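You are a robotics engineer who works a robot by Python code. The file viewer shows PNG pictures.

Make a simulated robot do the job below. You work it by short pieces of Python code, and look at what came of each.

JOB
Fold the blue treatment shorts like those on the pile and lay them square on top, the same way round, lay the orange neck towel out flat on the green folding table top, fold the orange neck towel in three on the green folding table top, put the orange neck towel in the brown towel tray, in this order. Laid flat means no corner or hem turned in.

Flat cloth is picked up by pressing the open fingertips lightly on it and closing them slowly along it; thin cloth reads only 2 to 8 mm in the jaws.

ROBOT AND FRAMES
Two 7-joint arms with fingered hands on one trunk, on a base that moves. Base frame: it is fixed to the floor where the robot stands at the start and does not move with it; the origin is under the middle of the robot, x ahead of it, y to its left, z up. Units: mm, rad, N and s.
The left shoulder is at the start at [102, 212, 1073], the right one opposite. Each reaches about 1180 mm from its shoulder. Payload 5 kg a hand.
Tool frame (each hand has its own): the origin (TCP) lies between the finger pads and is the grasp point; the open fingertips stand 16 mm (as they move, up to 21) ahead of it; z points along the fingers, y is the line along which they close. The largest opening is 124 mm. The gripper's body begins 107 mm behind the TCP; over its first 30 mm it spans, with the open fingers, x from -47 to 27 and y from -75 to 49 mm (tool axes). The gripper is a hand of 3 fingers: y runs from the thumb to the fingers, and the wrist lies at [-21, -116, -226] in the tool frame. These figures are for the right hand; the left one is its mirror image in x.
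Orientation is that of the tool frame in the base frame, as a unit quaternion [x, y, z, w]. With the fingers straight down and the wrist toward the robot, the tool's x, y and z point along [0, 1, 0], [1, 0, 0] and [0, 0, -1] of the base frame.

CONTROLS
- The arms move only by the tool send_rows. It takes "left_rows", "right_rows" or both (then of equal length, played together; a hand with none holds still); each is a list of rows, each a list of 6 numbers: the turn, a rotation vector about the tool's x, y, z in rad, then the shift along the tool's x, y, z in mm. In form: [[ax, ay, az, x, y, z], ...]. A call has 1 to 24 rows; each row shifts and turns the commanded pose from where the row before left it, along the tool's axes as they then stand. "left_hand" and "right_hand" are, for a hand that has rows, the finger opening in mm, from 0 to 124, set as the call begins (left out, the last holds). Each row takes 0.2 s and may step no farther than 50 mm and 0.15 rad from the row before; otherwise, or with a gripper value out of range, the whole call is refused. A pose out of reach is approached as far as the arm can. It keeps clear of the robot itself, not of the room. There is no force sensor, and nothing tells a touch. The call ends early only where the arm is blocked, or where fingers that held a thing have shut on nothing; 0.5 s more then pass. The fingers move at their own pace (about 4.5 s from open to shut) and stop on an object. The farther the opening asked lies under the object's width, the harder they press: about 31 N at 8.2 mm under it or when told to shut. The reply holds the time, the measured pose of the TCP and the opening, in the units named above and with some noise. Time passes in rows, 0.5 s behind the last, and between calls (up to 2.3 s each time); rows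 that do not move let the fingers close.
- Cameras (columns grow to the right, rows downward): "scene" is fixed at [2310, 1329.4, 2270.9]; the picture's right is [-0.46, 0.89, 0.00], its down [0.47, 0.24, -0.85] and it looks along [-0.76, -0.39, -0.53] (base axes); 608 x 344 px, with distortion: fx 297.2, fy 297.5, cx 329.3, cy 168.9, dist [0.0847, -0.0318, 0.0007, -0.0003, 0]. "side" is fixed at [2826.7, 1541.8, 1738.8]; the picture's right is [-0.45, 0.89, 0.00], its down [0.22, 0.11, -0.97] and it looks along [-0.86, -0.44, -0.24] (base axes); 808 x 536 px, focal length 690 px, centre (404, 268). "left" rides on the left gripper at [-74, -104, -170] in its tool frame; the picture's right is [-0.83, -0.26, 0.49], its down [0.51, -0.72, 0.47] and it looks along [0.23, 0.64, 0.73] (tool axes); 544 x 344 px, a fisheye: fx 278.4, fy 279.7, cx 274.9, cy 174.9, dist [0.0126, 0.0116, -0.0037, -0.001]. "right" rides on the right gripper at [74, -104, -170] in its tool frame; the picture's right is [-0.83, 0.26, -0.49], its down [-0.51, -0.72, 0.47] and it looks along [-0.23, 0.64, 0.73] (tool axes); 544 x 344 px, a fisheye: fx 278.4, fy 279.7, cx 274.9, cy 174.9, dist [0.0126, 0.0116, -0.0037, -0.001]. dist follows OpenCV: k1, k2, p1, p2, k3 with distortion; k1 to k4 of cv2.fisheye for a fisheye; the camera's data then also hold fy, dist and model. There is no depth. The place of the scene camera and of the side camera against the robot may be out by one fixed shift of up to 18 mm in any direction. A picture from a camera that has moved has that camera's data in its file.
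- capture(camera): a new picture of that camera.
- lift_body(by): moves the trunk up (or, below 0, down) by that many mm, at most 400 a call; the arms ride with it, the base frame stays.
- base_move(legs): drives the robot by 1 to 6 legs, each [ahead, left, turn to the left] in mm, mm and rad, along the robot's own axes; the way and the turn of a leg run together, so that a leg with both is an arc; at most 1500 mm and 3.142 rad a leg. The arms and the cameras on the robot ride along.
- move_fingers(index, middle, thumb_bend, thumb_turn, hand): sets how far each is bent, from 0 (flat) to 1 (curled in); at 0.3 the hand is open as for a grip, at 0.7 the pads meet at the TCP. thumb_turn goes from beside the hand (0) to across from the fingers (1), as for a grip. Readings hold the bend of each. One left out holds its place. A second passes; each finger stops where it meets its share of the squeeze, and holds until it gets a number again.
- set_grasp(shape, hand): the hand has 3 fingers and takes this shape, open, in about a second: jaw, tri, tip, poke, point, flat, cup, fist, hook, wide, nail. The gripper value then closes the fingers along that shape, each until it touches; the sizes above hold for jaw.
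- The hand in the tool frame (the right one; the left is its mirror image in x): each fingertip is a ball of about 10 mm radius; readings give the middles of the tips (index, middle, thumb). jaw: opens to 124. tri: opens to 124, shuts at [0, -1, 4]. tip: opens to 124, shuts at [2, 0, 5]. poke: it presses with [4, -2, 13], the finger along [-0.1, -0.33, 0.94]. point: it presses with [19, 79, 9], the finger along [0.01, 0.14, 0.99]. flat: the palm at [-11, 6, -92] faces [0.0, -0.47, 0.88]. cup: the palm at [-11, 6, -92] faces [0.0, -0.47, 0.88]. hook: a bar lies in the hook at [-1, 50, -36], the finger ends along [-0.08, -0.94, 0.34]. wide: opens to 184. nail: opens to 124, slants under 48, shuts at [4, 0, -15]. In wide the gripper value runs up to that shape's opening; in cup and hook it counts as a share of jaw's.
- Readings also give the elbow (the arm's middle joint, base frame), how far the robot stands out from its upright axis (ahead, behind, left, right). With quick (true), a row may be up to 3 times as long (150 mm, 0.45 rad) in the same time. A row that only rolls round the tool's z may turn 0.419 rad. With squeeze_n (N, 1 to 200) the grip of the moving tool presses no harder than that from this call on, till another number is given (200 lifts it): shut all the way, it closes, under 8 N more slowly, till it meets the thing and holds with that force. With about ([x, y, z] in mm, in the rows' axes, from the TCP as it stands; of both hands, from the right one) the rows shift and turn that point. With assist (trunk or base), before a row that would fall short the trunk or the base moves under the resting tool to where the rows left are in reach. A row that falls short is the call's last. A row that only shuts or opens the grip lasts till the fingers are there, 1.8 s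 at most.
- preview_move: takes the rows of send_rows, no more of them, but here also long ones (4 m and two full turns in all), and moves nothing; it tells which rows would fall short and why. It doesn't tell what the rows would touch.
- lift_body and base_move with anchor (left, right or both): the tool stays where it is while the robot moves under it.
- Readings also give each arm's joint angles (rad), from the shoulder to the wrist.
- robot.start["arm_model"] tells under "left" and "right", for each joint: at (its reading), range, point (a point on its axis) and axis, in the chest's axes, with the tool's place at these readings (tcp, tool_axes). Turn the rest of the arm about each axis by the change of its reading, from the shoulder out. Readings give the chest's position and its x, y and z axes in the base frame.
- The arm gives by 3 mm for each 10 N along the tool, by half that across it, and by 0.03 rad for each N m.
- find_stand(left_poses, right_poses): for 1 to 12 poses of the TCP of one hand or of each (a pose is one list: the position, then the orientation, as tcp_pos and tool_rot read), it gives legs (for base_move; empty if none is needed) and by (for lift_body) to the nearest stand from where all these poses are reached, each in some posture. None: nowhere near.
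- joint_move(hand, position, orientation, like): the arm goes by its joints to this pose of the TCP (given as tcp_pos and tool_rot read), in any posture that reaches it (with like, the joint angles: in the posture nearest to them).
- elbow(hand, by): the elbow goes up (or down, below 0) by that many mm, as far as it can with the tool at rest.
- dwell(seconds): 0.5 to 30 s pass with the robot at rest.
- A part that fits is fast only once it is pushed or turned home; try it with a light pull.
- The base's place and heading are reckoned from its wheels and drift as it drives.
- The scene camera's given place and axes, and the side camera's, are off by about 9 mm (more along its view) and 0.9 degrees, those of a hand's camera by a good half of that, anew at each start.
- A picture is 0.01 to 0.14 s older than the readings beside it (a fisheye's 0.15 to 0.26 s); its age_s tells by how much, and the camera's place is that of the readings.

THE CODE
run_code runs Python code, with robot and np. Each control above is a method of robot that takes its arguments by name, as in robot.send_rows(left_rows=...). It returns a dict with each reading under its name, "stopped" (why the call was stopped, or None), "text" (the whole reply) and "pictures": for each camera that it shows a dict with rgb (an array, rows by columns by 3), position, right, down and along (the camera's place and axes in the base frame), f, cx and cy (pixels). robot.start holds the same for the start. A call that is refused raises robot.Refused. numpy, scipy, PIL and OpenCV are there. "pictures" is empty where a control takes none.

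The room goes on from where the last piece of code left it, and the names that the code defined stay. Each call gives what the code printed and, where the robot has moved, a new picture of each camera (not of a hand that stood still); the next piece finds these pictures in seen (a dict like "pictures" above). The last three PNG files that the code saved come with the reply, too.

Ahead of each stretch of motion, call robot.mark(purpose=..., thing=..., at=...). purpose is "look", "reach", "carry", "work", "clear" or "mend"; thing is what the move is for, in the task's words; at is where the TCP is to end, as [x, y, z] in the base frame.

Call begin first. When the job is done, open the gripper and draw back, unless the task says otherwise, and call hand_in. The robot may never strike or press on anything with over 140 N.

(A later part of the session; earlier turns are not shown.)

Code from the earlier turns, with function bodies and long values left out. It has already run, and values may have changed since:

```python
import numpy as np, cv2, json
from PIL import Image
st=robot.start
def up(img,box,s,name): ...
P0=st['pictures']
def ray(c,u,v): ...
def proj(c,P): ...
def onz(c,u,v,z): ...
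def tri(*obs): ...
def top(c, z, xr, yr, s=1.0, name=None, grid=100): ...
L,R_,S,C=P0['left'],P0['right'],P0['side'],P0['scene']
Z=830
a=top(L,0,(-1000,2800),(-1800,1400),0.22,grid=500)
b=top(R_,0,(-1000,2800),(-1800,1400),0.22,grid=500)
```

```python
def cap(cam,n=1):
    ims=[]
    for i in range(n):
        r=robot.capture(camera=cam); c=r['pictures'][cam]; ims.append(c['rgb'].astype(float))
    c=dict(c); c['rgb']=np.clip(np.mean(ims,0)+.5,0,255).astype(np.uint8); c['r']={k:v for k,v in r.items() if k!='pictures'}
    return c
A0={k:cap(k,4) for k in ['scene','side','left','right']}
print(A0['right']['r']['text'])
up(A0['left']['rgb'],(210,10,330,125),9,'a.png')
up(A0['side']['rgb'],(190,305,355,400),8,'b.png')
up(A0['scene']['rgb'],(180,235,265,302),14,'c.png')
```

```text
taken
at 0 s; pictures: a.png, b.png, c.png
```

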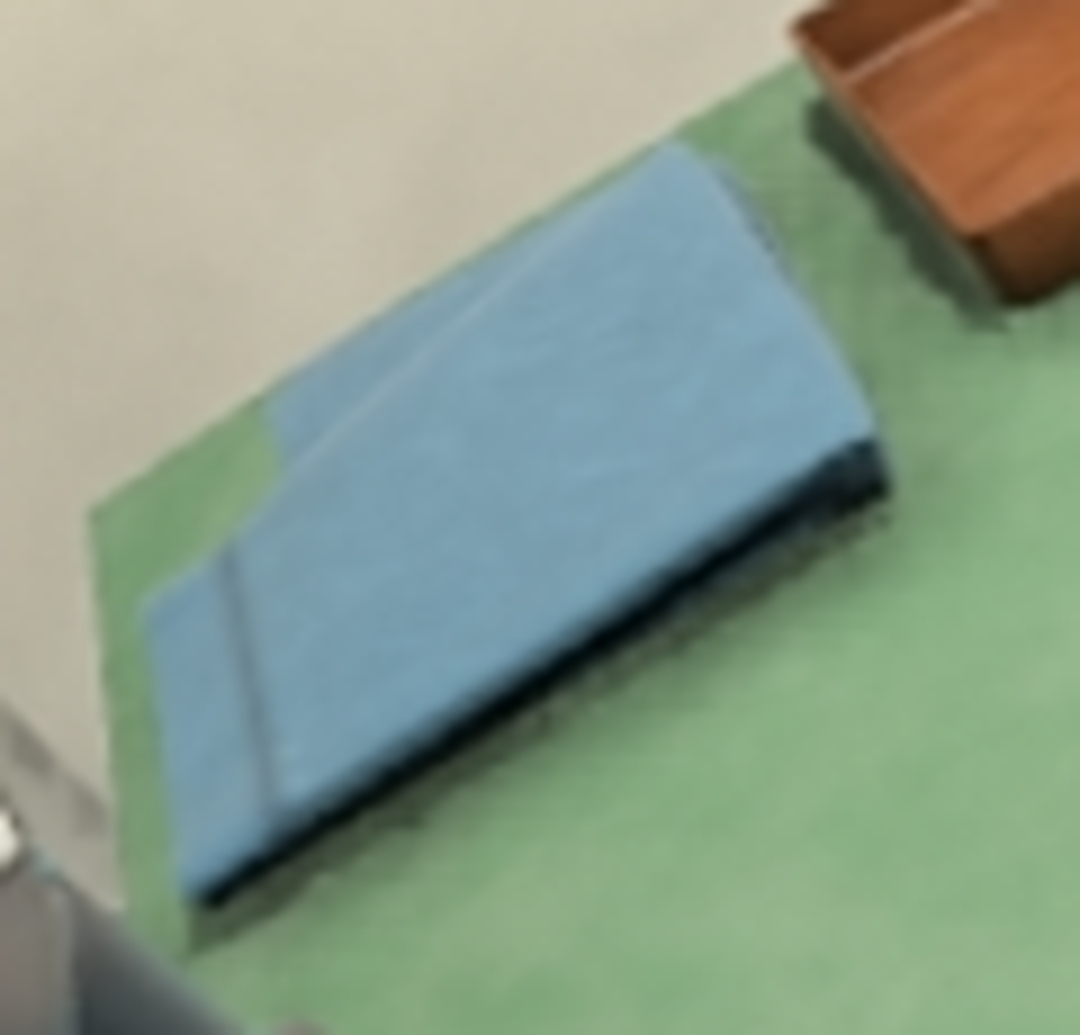

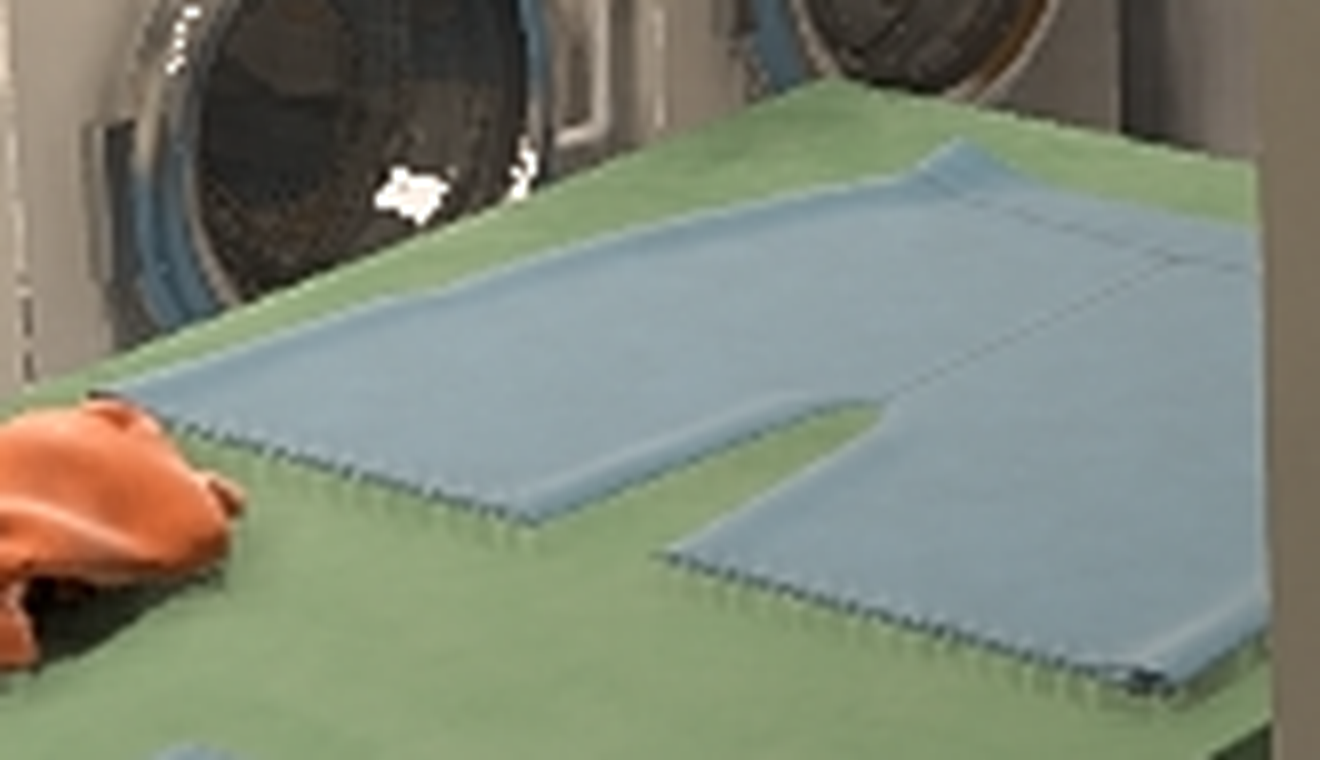

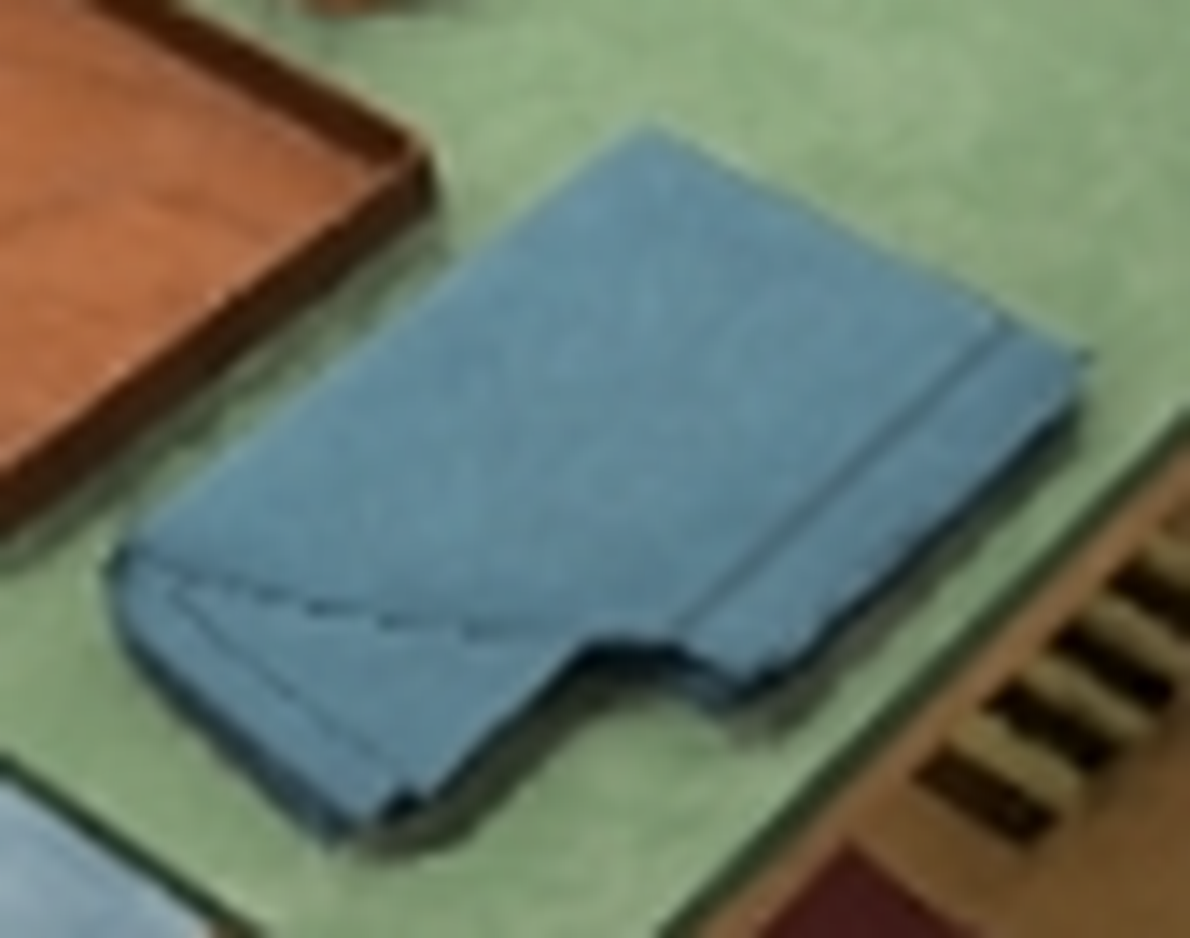

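```python
from scipy.spatial.transform import Rotation as Rot
from scipy.optimize import least_squares
def px(x,y,s,o=(0,0)): return (o[0]+x/s-.5,o[1]+y/s-.5)
def adj(c,p):
    c=dict(c); Rm=Rot.from_rotvec(p[3:6]).as_matrix()
    c['position']=np.array(c['position'])+p[:3]
    for k in ['right','down','along']: c[k]=Rm@np.array(c[k])
    return c
s8=lambda x,y:px(x,y,8,(190,305)); s4=lambda x,y:px(x,y,4,(20,290)); c6=lambda x,y:px(x,y,6,(120,150)); h=lambda x,y:px(x,y,2.5); l9=lambda x,y:px(x,y,9,(210,10))
OB={'tNR':dict(side=s8(835,78),scene=c6(893,130)),
'tFL':dict(side=s4(705,788),scene=c6(575,977),left=l9(90,515)),
'tFR':dict(side=s4(42,516),scene=c6(88,648),right=h(777,92)),
'crotch':dict(side=s8(885,405),scene=c6(897,335),left=h(1043,477),right=h(200,183)),
'rih':dict(side=s8(535,520),scene=c6(775,403),left=h(968,275),right=h(372,109)),
'lih':dict(side=s8(655,553),scene=c6(820,428),left=h(897,317),right=h(318,76)),
'roh':dict(side=s8(92,395),scene=c6(615,328),left=h(1218,139),right=h(597,263)),
'junc':dict(side=s8(1180,258),left=h(1193,795)),
'rw':dict(side=s8(958,138),right=h(103,604)),
'yFR':dict(side=s4(131,447),scene=c6(152,595),right=h(771,76)),
'yFL':dict(side=s4(402,548),scene=c6(350,725),left=l9(790,30)),
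'yNL':dict(side=s4(651,431),scene=c6(545,572),left=l9(975,232)),
'yNR':dict(side=s4(385,349),scene=c6(347,464),right=h(733,120)),
'pNR':dict(side=px(710,65,8,(125,390)),scene=px(650,120,14,(180,235)),left=l9(875,435)),
'pNL':dict(side=px(1242,232,8,(125,390)),scene=px(1092,357,14,(180,235)),left=l9(185,895)),
'pFL':dict(side=px(865,458,8,(125,390)),scene=px(735,692,14,(180,235)),left=l9(143,607)),
'pFR':dict(side=px(115,352,8,(125,390)),scene=px(122,545,14,(180,235)),left=l9(678,135)),
}
cams=['scene','side','left','right']; names=list(OB)
X0=np.array([tri(*[(P0[k],*uv) for k,uv in OB[n].items()])[0] for n in names])
def res(p):
    cs={k:adj(P0[k],p[6*i:6*i+6]) for i,k in enumerate(cams)}; X=p[25:].reshape(-1,3); zt=p[24]; r=[]
    for n,x in zip(names,X):
        for k,uv in OB[n].items(): r+=list((proj(cs[k],x)-uv)/0.7)
        if n[0]=='t': r.append((x[2]-zt)/0.5)
        if n in('crotch','rih','lih','roh','junc'): r.append((x[2]-zt-4)/1.5)
    yz=[x[2] for n,x in zip(names,X) if n[0]=='y']; r+=list((yz-np.mean(yz))/0.5)
    for i,k in enumerate(cams):
        r+=list(p[6*i:6*i+3]/(12 if i<2 else 4)); r+=list(p[6*i+3:6*i+6]/(0.012 if i<2 else 0.006))
    return np.array(r)
sol=least_squares(res,np.r_[np.zeros(24),830,X0.ravel()],loss='soft_l1',x_scale='jac')
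p=sol.x; np.set_printoptions(suppress=True,precision=3,linewidth=150)
print(p[:24].reshape(4,6),p[24],sol.cost)
for n,x in zip(names,p[25:].reshape(-1,3)): print(n,x.round(1))
cov=np.linalg.inv(sol.jac.T@sol.jac); print(np.sqrt(cov[24,24]))
CAL={k:p[6*i:6*i+6] for i,k in enumerate(cams)}
Z=p[24]
a=top(adj(A0['side'],CAL['side']),Z,(350,1800),(-400,500),0.8); b=top(adj(A0['scene'],CAL['scene']),Z,(350,1800),(-400,500),0.8)
Image.fromarray(np.hstack([a,b])).save('b.png')
a=top(adj(A0['left'],CAL['left']),Z,(350,1800),(-400,500),0.8); b=top(adj(A0['right'],CAL['right']),Z,(350,1800),(-400,500),0.8)
Image.fromarray(np.hstack([a,b])).save('a.png')
```

```text
[[-6.954  2.571 -1.232  0.008  0.018  0.002]
 [-4.554  3.178  5.426 -0.001  0.     0.008]
 [ 5.582  1.653  0.033  0.012 -0.005 -0.003]
 [-2.483 -2.546 -0.449 -0.01   0.002 -0.007]] 809.1170777835771 14.390838198911396
tNR [ 460.3 -231.4  809.1]
tFL [1705.7  385.3  809.1]
tFR [1656.4 -322.   809.1]
crotch [861.6  89.  812.4]
rih [1049.2   38.9  813.3]
lih [1051.8  110.3  812.9]
roh [1029.  -237.1  814.1]
junc [634.6 107.4 813.4]
rw [560.6 -83.9 825.3]
yFR [1598.6 -293.3  847.9]
yFL [1621.7   25.4  847.9]
yNL [1398.4   38.9  848. ]
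yNR [1377.7 -278.   848. ]
pNR [1338.9  107.9  838.9]
pNL [1351.3  372.8  833.5]
pFL [1544.7  362.   833.2]
pFR [1611.4   87.3  838. ]
4.971604096514138
at 0 s; pictures: b.png, a.png
```

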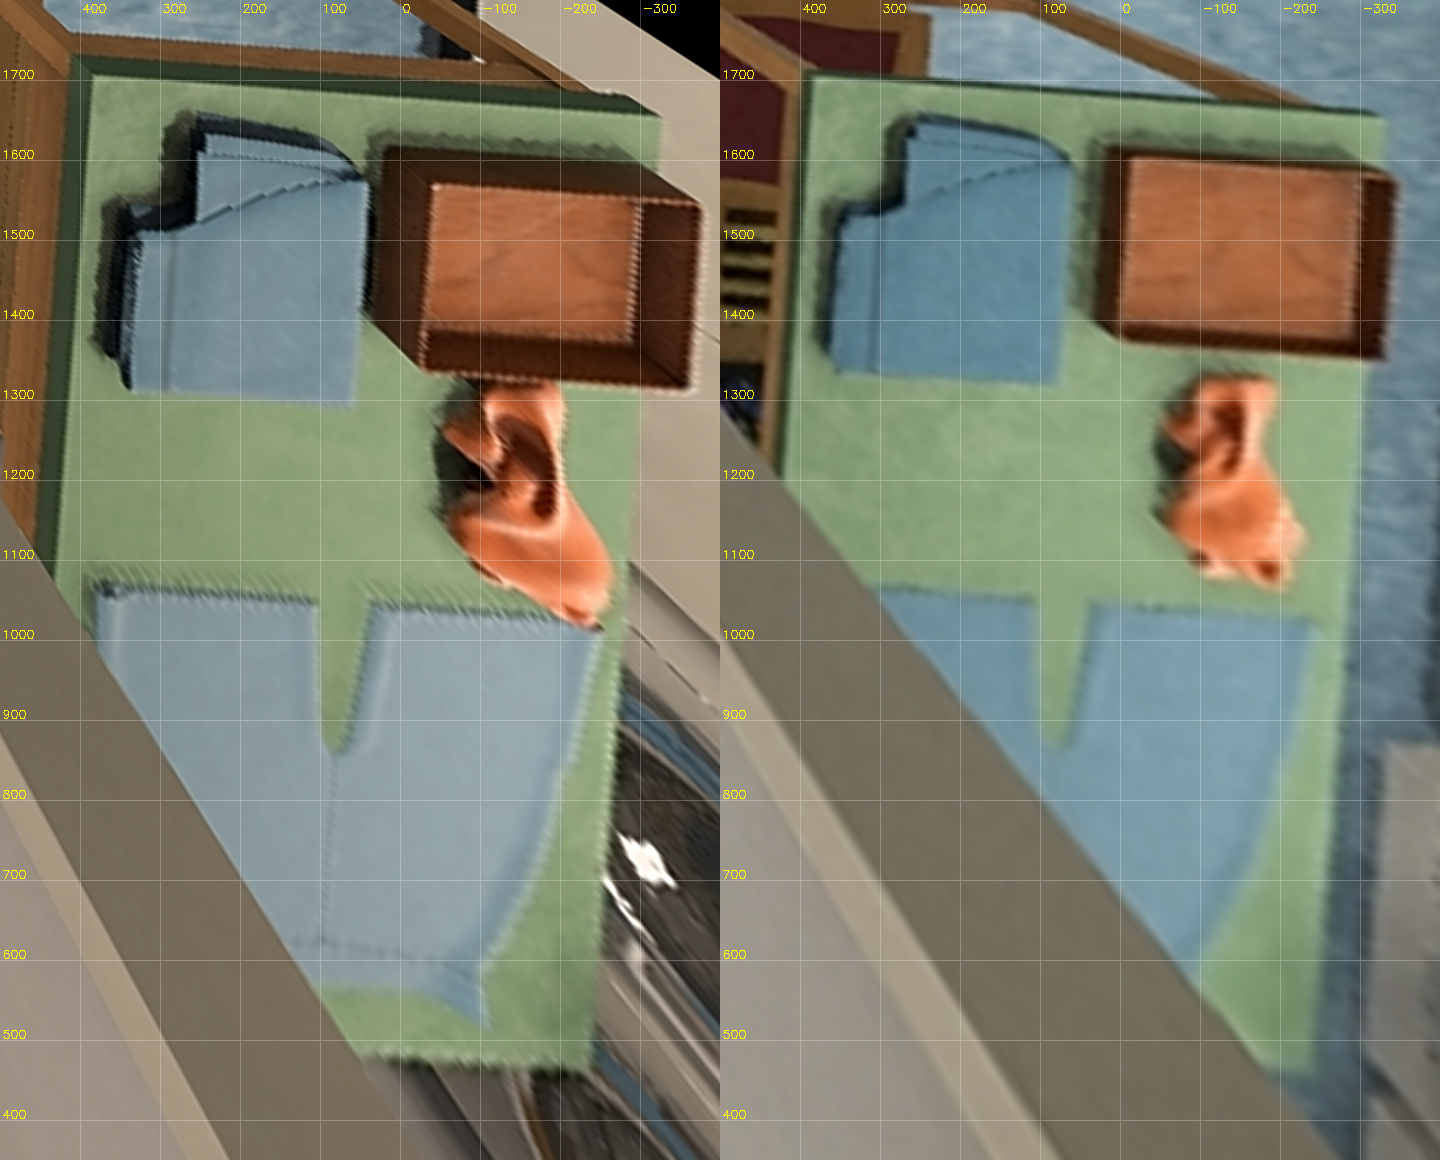

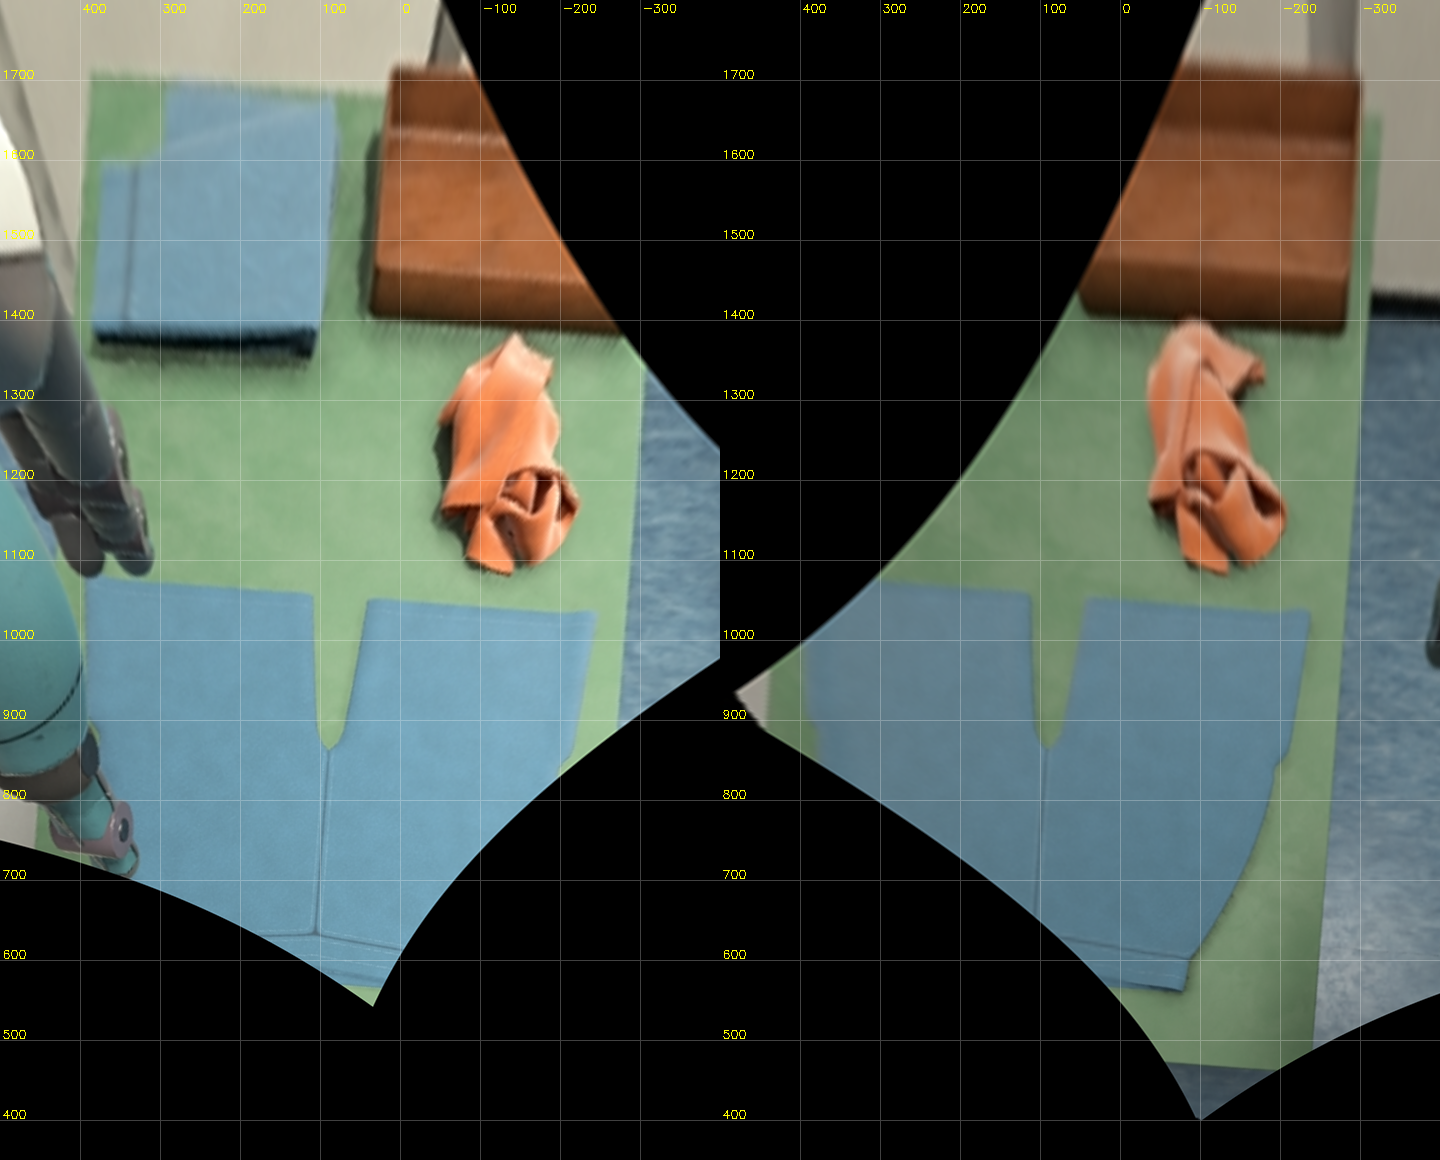

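```python
RD=np.array([[0,1,0],[1,0,0],[0,0,-1.]]).T  # columns: tool x,y,z
def Rz(a): return Rot.from_euler('z',a).as_matrix()
def Ry(a): return Rot.from_euler('y',a).as_matrix()
def Rx(a): return Rot.from_euler('x',a).as_matrix()
def ori(yaw,tilt=0,roll=0):
    # yaw: heading of tool y (thumb->fingers); tilt>0: fingers point ahead (along heading); roll>0: fingers point to the left of heading
    return Rz(yaw)@Ry(-tilt)@Rx(roll)@RD
def pose_of(r,h): return np.array(r[h+'_tcp_pos'],float),Rot.from_quat(r[h+'_tool_rot']).as_matrix()
def row(a,b):
    return list(Rot.from_matrix(a[1].T@b[1]).as_rotvec())+list(a[1].T@(b[0]-a[0]))
cur={h:pose_of(st,h) for h in('left','right')}
for tgt in [((1063,-215,830),0),((1063,-215,830),-.5),((1000,-215,830),-.5),((440,-215,830),0),((440,-215,830),.4)]:
    r=robot.preview_move(right_rows=[row(cur['right'],(np.array(tgt[0],float),ori(0,tgt[1])))])
    print(tgt,r['text'],[k for k in r if k not in('text',)])
r=robot.find_stand(right_poses=[[1063,-215,830]+list(Rot.from_matrix(ori(0,-.5)).as_quat())]); print(r)
```

```text
((1063, -215, 830), 0) every row is in reach
right fingertips at the last pose, as now bent (base frame): [[1134.0, -206.0, 826.0], [1135.0, -231.0, 825.0], [991.0, -215.0, 828.0]] ['stopped', 'every row is in reach', 'right fingertips at the last pose, as now bent (base frame)', 'pictures']
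((1063, -215, 830), -0.5) right hand would fall short: row 1 (row 1: joint 7 at its end (1 is at the shoulder); short by 45.0 mm and 0.052 rad; no clear posture reaches the last pose from here; it does with the base 100.0 mm ahead and 0.0 to the left and the trunk moved by -150.0; it does with the tool turned by [0.0, -0.524, 0.0] rad about the base axes; with assist the robot looks for a place from which the rows are in reach)
right fingertips at the last pose, as now bent (base frame): [[1123.0, -206.0, 792.0], [1124.0, -231.0, 791.0], [999.0, -215.0, 863.0]] ['stopped', 'right hand would fall short', 'right fingertips at the last pose, as now bent (base frame)', 'pictures']
((1000, -215, 830), -0.5) every row is in reach
right fingertips at the last pose, as now bent (base frame): [[1060.0, -206.0, 792.0], [1061.0, -231.0, 791.0], [936.0, -215.0, 863.0]] ['stopped', 'every row is in reach', 'right fingertips at the last pose, as now bent (base frame)', 'pictures']
((440, -215, 830), 0) right hand would fall short: row 1 (row 1: joint 4 at its end (1 is at the shoulder); short by 176.0 mm and 0.0 rad; the last pose is in reach with the trunk moved by 250.0 mm; with assist the robot looks for a place from which the rows are in reach)
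right fingertips at the last pose, as now bent (base frame): [[511.0, -206.0, 826.0], [512.0, -231.0, 825.0], [368.0, -215.0, 828.0]] ['stopped', 'right hand would fall short', 'right fingertips at the last pose, as now bent (base frame)', 'pictures']
((440, -215, 830), 0.4) right hand would fall short: row 1 (row 1: joint 4 at its end (1 is at the shoulder); short by 215.0 mm and 0.262 rad; the last pose is in reach with the trunk moved by 250.0 mm; with assist the robot looks for a place from which the rows are in reach)
right fingertips at the last pose, as now bent (base frame): [[507.0, -206.0, 854.0], [508.0, -231.0, 853.0], [375.0, -215.0, 800.0]] ['stopped', 'right hand would fall short', 'right fingertips at the last pose, as now bent (base frame)', 'pictures']
{'stopped': None, 'text': 'legs: [[225.0, 0.0, 0.0]]\nby: 0.0', 'legs': [[225.0, 0.0, 0.0]], 'by': 0.0, 'pictures': {}}
at 0 s; pictures: scene, side
```

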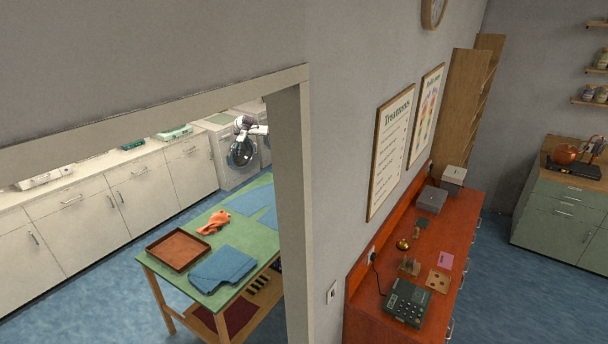

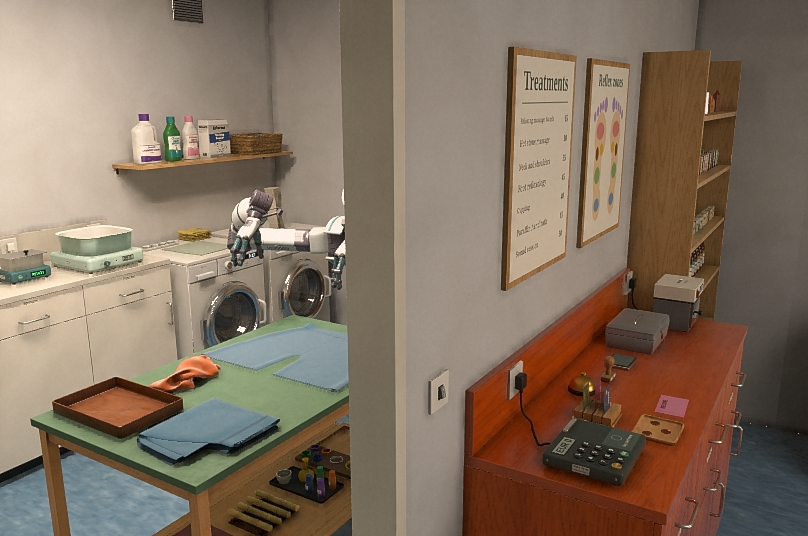

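```python
def twist(a,b):
    d=np.array(b[:2])-np.array(a[:2]); th=b[2]-a[2]
    c,s=np.cos(a[2]),np.sin(a[2]); d=np.array([c*d[0]+s*d[1],-s*d[0]+c*d[1]])
    if abs(th)<1e-4: return [float(d[0]),float(d[1]),float(th)]
    V=np.array([[np.sin(th),-(1-np.cos(th))],[1-np.cos(th),np.sin(th)]])/th
    w=np.linalg.solve(V,d); return [float(w[0]),float(w[1]),float(th)]
def simleg(a,l,n=40):
    p=np.array(a,float); out=[]
    for i in range(n):
        h=p[2]+l[2]/n/2; p=p+np.array([np.cos(h)*l[0]-np.sin(h)*l[1],np.sin(h)*l[0]+np.cos(h)*l[1],l[2]])/n; out.append(p)
    return np.array(out)
TH=np.radians(-4.35); TO=np.array([460.3,-231.4])
def T2B(u,v): return TO+Rz(TH)[:2,:2]@np.array([u,v])
def B2T(p): return Rz(-TH)[:2,:2]@(np.array(p[:2])-TO)
def tdist(p):
    u,v=B2T(p); return np.hypot(max(-u,0,u-1200),max(-v,0,v-710))
a=st['robot x, y, heading']; m=[125,-600,0.68]; e=list(T2B(330,-540))+[TH+np.pi/2]
l1=twist(a,m); l2=twist(m,e); print(l1,l2,e)
print(min(tdist(p) for p in simleg(a,l1)),min(tdist(p) for p in simleg(m,l2)))
robot.mark(purpose='reach',thing='blue treatment shorts',at=[1005,-225,830])
r=robot.base_move(legs=[l1]); print(r['text'])
A1={k:cap(k,2) for k in ['scene','side','left','right']}; rA1=r
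```

```text
[-85.45574225303534, -621.3070635782083, 0.681] [120.48107214387444, -660.6716912168198, 0.8148745043331432] [np.float64(748.3909670086382), np.float64(-794.8745732755185), np.float64(1.4948745043331433)]
455.3426264097309 497.80639223085416
time_s: 6.0
left_tcp_pos: [567.9, 66.6, 1086.7]
left_tool_rot: [0.439, 0.898, -0.003, 0.001]
left_grip_width: 124.0
left_shape: jaw
left_bend: [0.3, 0.3, 0.3, 0.97]
left_fingertips: [[-8.3, 70.7, 3.5], [16.1, 71.0, 4.6], [0.2, -71.8, 1.9]]
left_joint angles: [2.204, 0.915, -1.019, 1.89, 1.213, -1.696, 0.852]
left_elbow: [95.9, 116.1, 1089.0]
right_tcp_pos: [803.2, -450.5, 1077.2]
right_tool_rot: [0.439, 0.898, -0.002, -0.001]
right_grip_width: 123.6
right_shape: jaw
right_bend: [0.3, 0.3, 0.3, 0.97]
right_fingertips: [[9.1, 71.4, 4.6], [-16.4, 72.3, 5.5], [-0.2, -71.3, 1.6]]
right_joint angles: [2.126, 1.196, -0.883, 2.178, -1.773, 1.703, -2.265]
right_elbow: [748.9, -918.9, 1077.9]
trunk travel left (down, up): [-261.0, 302.0]
robot x, y, heading: [116.2, -593.6, 0.659]
stands out: [860.0, 300.0, 660.0, 740.0]
chest position: [181.3, -539.1, 1084.9]
chest axes: [[0.6346, 0.4878, -0.5994], [-0.6097, 0.7926, -0.0005], [0.4749, 0.3658, 0.8004]]
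at 6 s; pictures: scene, right, left, side
```

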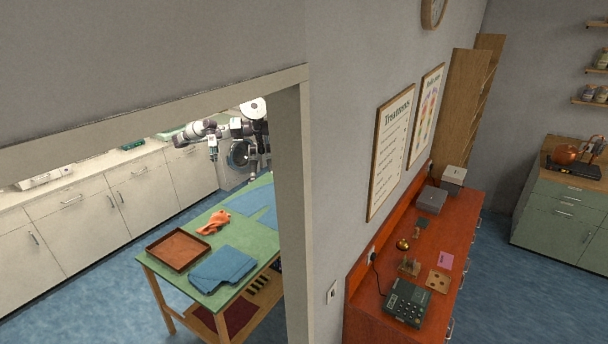

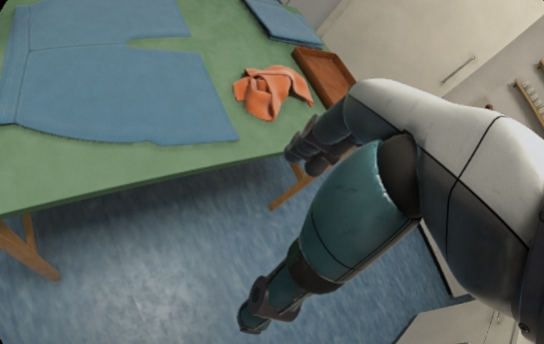

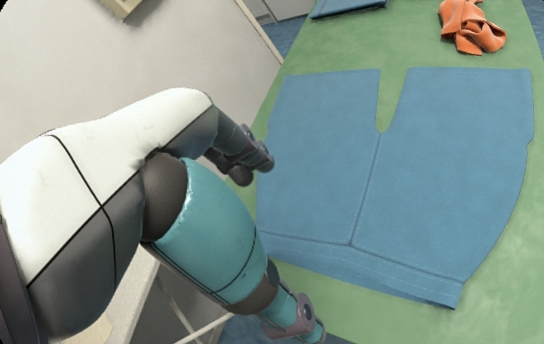

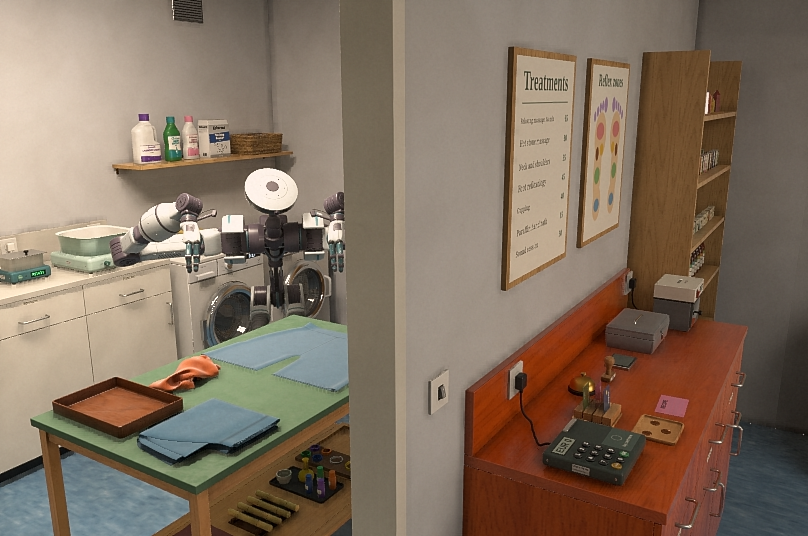

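```python
a=rA1['robot x, y, heading']; e=list(T2B(330,-555))+[TH+np.pi/2]
l2=twist(a,e); print(l2,min(tdist(p) for p in simleg(a,l2)))
r=robot.base_move(legs=[l2]); print(r['text']); rA2=r
A2={k:cap(k,2) for k in ['scene','side','left','right']}
```

```text
[111.97402666959451, -677.706071865864, 0.8358745043331433] 499.5078400464354
time_s: 12.4
left_tcp_pos: [558.7, -26.4, 1087.1]
left_tool_rot: [0.043, 0.999, -0.002, 0.002]
left_grip_width: 124.0
left_shape: jaw
left_bend: [0.3, 0.3, 0.3, 0.97]
left_fingertips: [[-8.3, 70.7, 3.5], [16.1, 71.0, 4.6], [0.2, -71.8, 1.9]]
left_joint angles: [2.204, 0.915, -1.019, 1.89, 1.213, -1.696, 0.852]
left_elbow: [199.8, -338.0, 1088.9]
right_tcp_pos: [1097.7, -205.4, 1077.4]
right_tool_rot: [0.044, 0.999, -0.003, 0.0]
right_grip_width: 123.6
right_shape: jaw
right_bend: [0.3, 0.3, 0.3, 0.97]
right_fingertips: [[9.1, 71.4, 4.6], [-16.4, 72.3, 5.5], [-0.2, -71.3, 1.6]]
right_joint angles: [2.126, 1.196, -0.885, 2.178, -1.773, 1.703, -2.265]
right_elbow: [1403.9, -564.0, 1077.8]
trunk travel left (down, up): [-261.0, 302.0]
robot x, y, heading: [731.6, -803.5, 1.478]
stands out: [860.0, 300.0, 660.0, 740.0]
chest position: [739.7, -721.9, 1085.0]
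chest axes: [[0.0738, 0.7972, -0.5991], [-0.9958, 0.092, -0.0002], [0.055, 0.5966, 0.8007]]
at 12 s; pictures: scene, right, left, side
```

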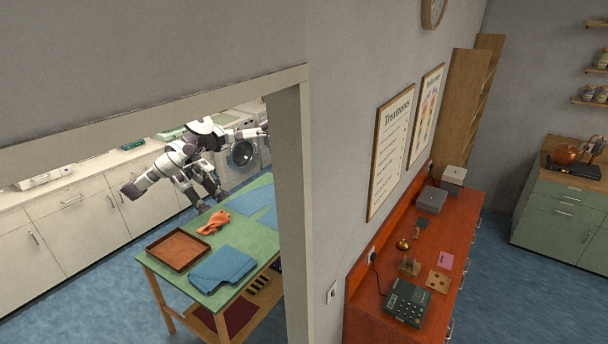

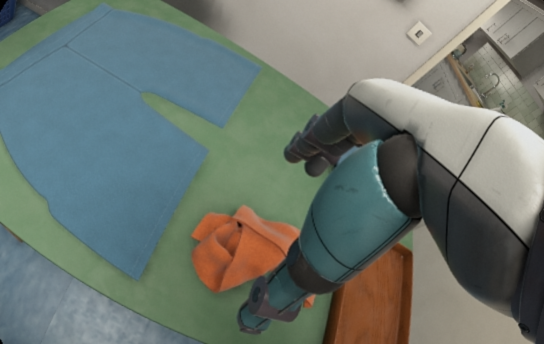

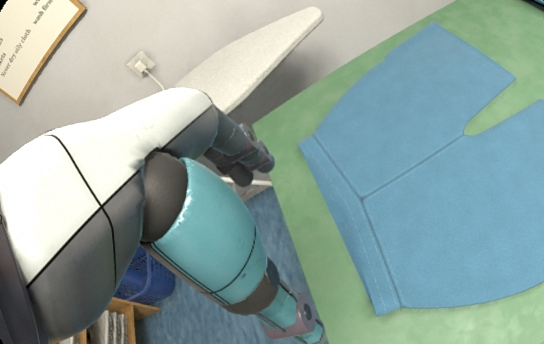

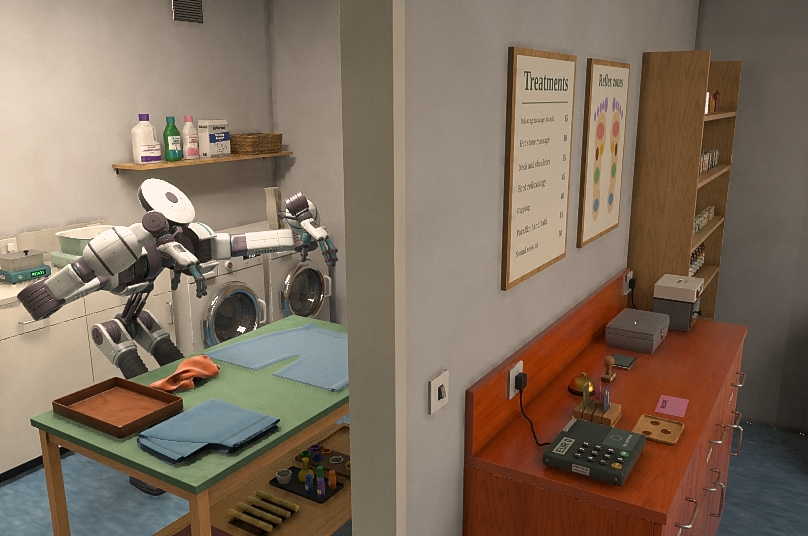

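```python
up(A2['left']['rgb'],(230,0,544,344),4,'a.png')
up(A2['right']['rgb'],(0,0,340,344),4,'b.png')
up(A1['left']['rgb'],(230,0,544,344),4,'c.png')
```

```text
at 12 s; pictures: a.png, b.png, c.png
```

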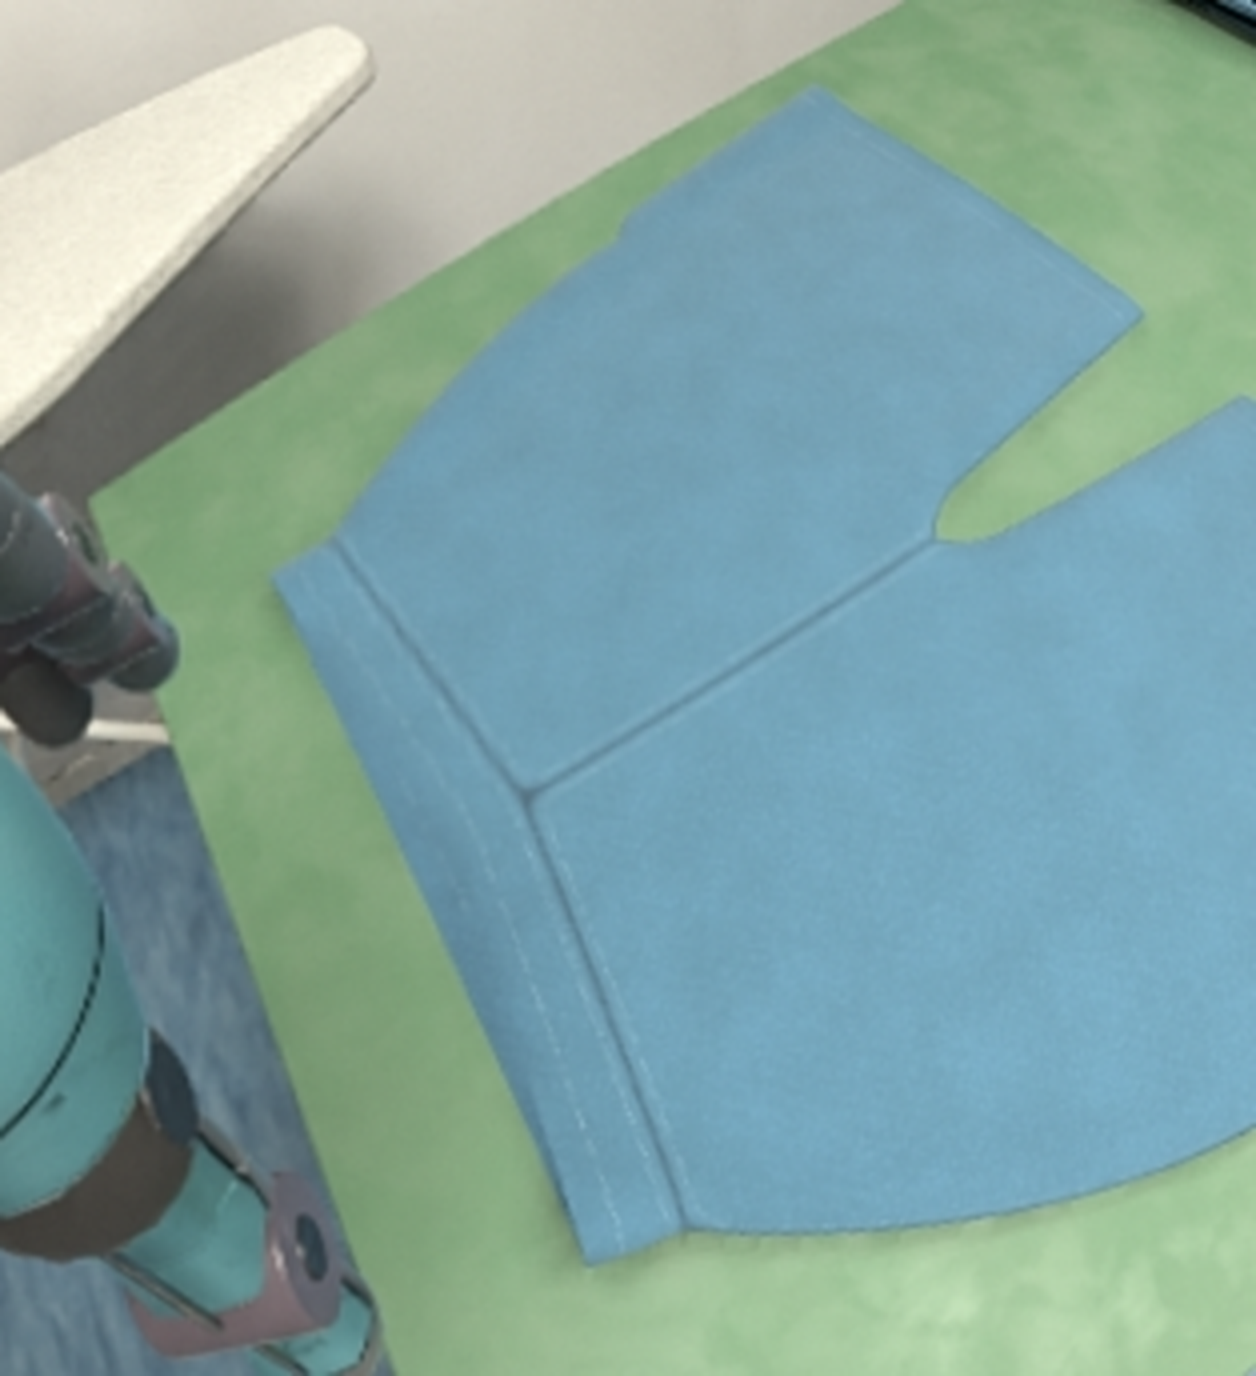

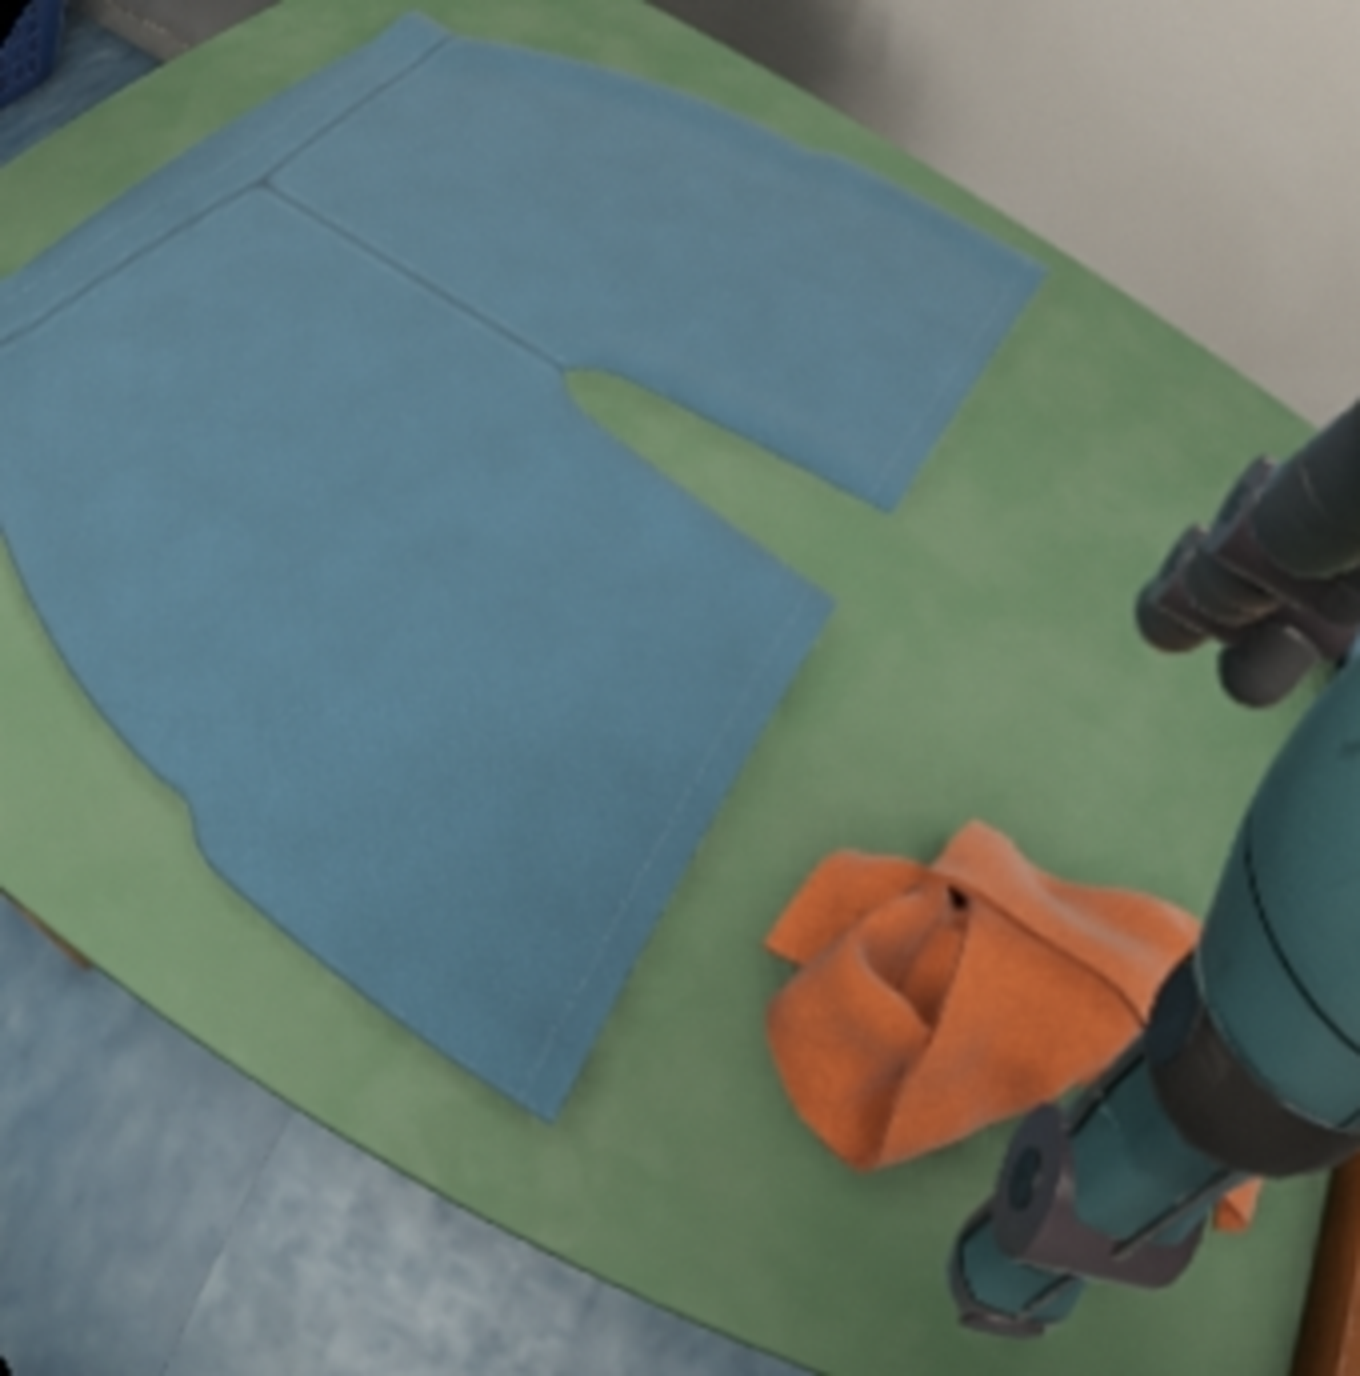

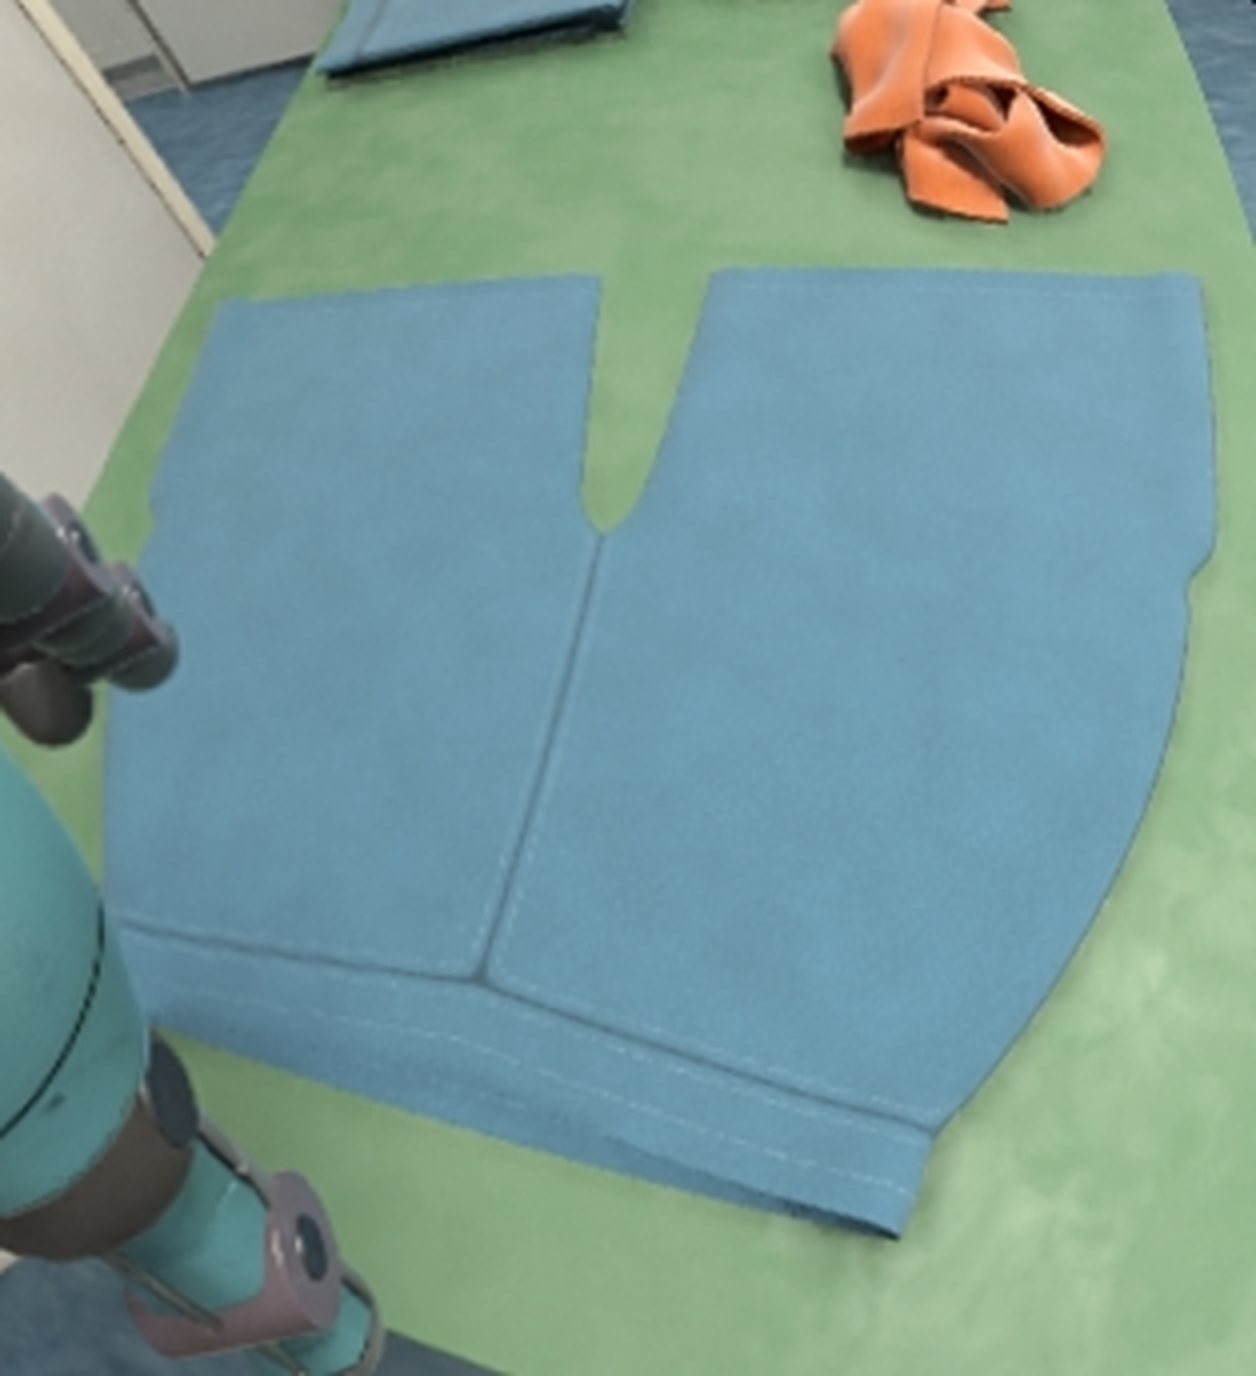

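```python
up(A1['right']['rgb'],(0,0,370,344),4,'a.png')
up(A2['side']['rgb'],(0,170,350,536),3.5,'b.png')
```

```text
at 12 s; pictures: a.png, b.png
```

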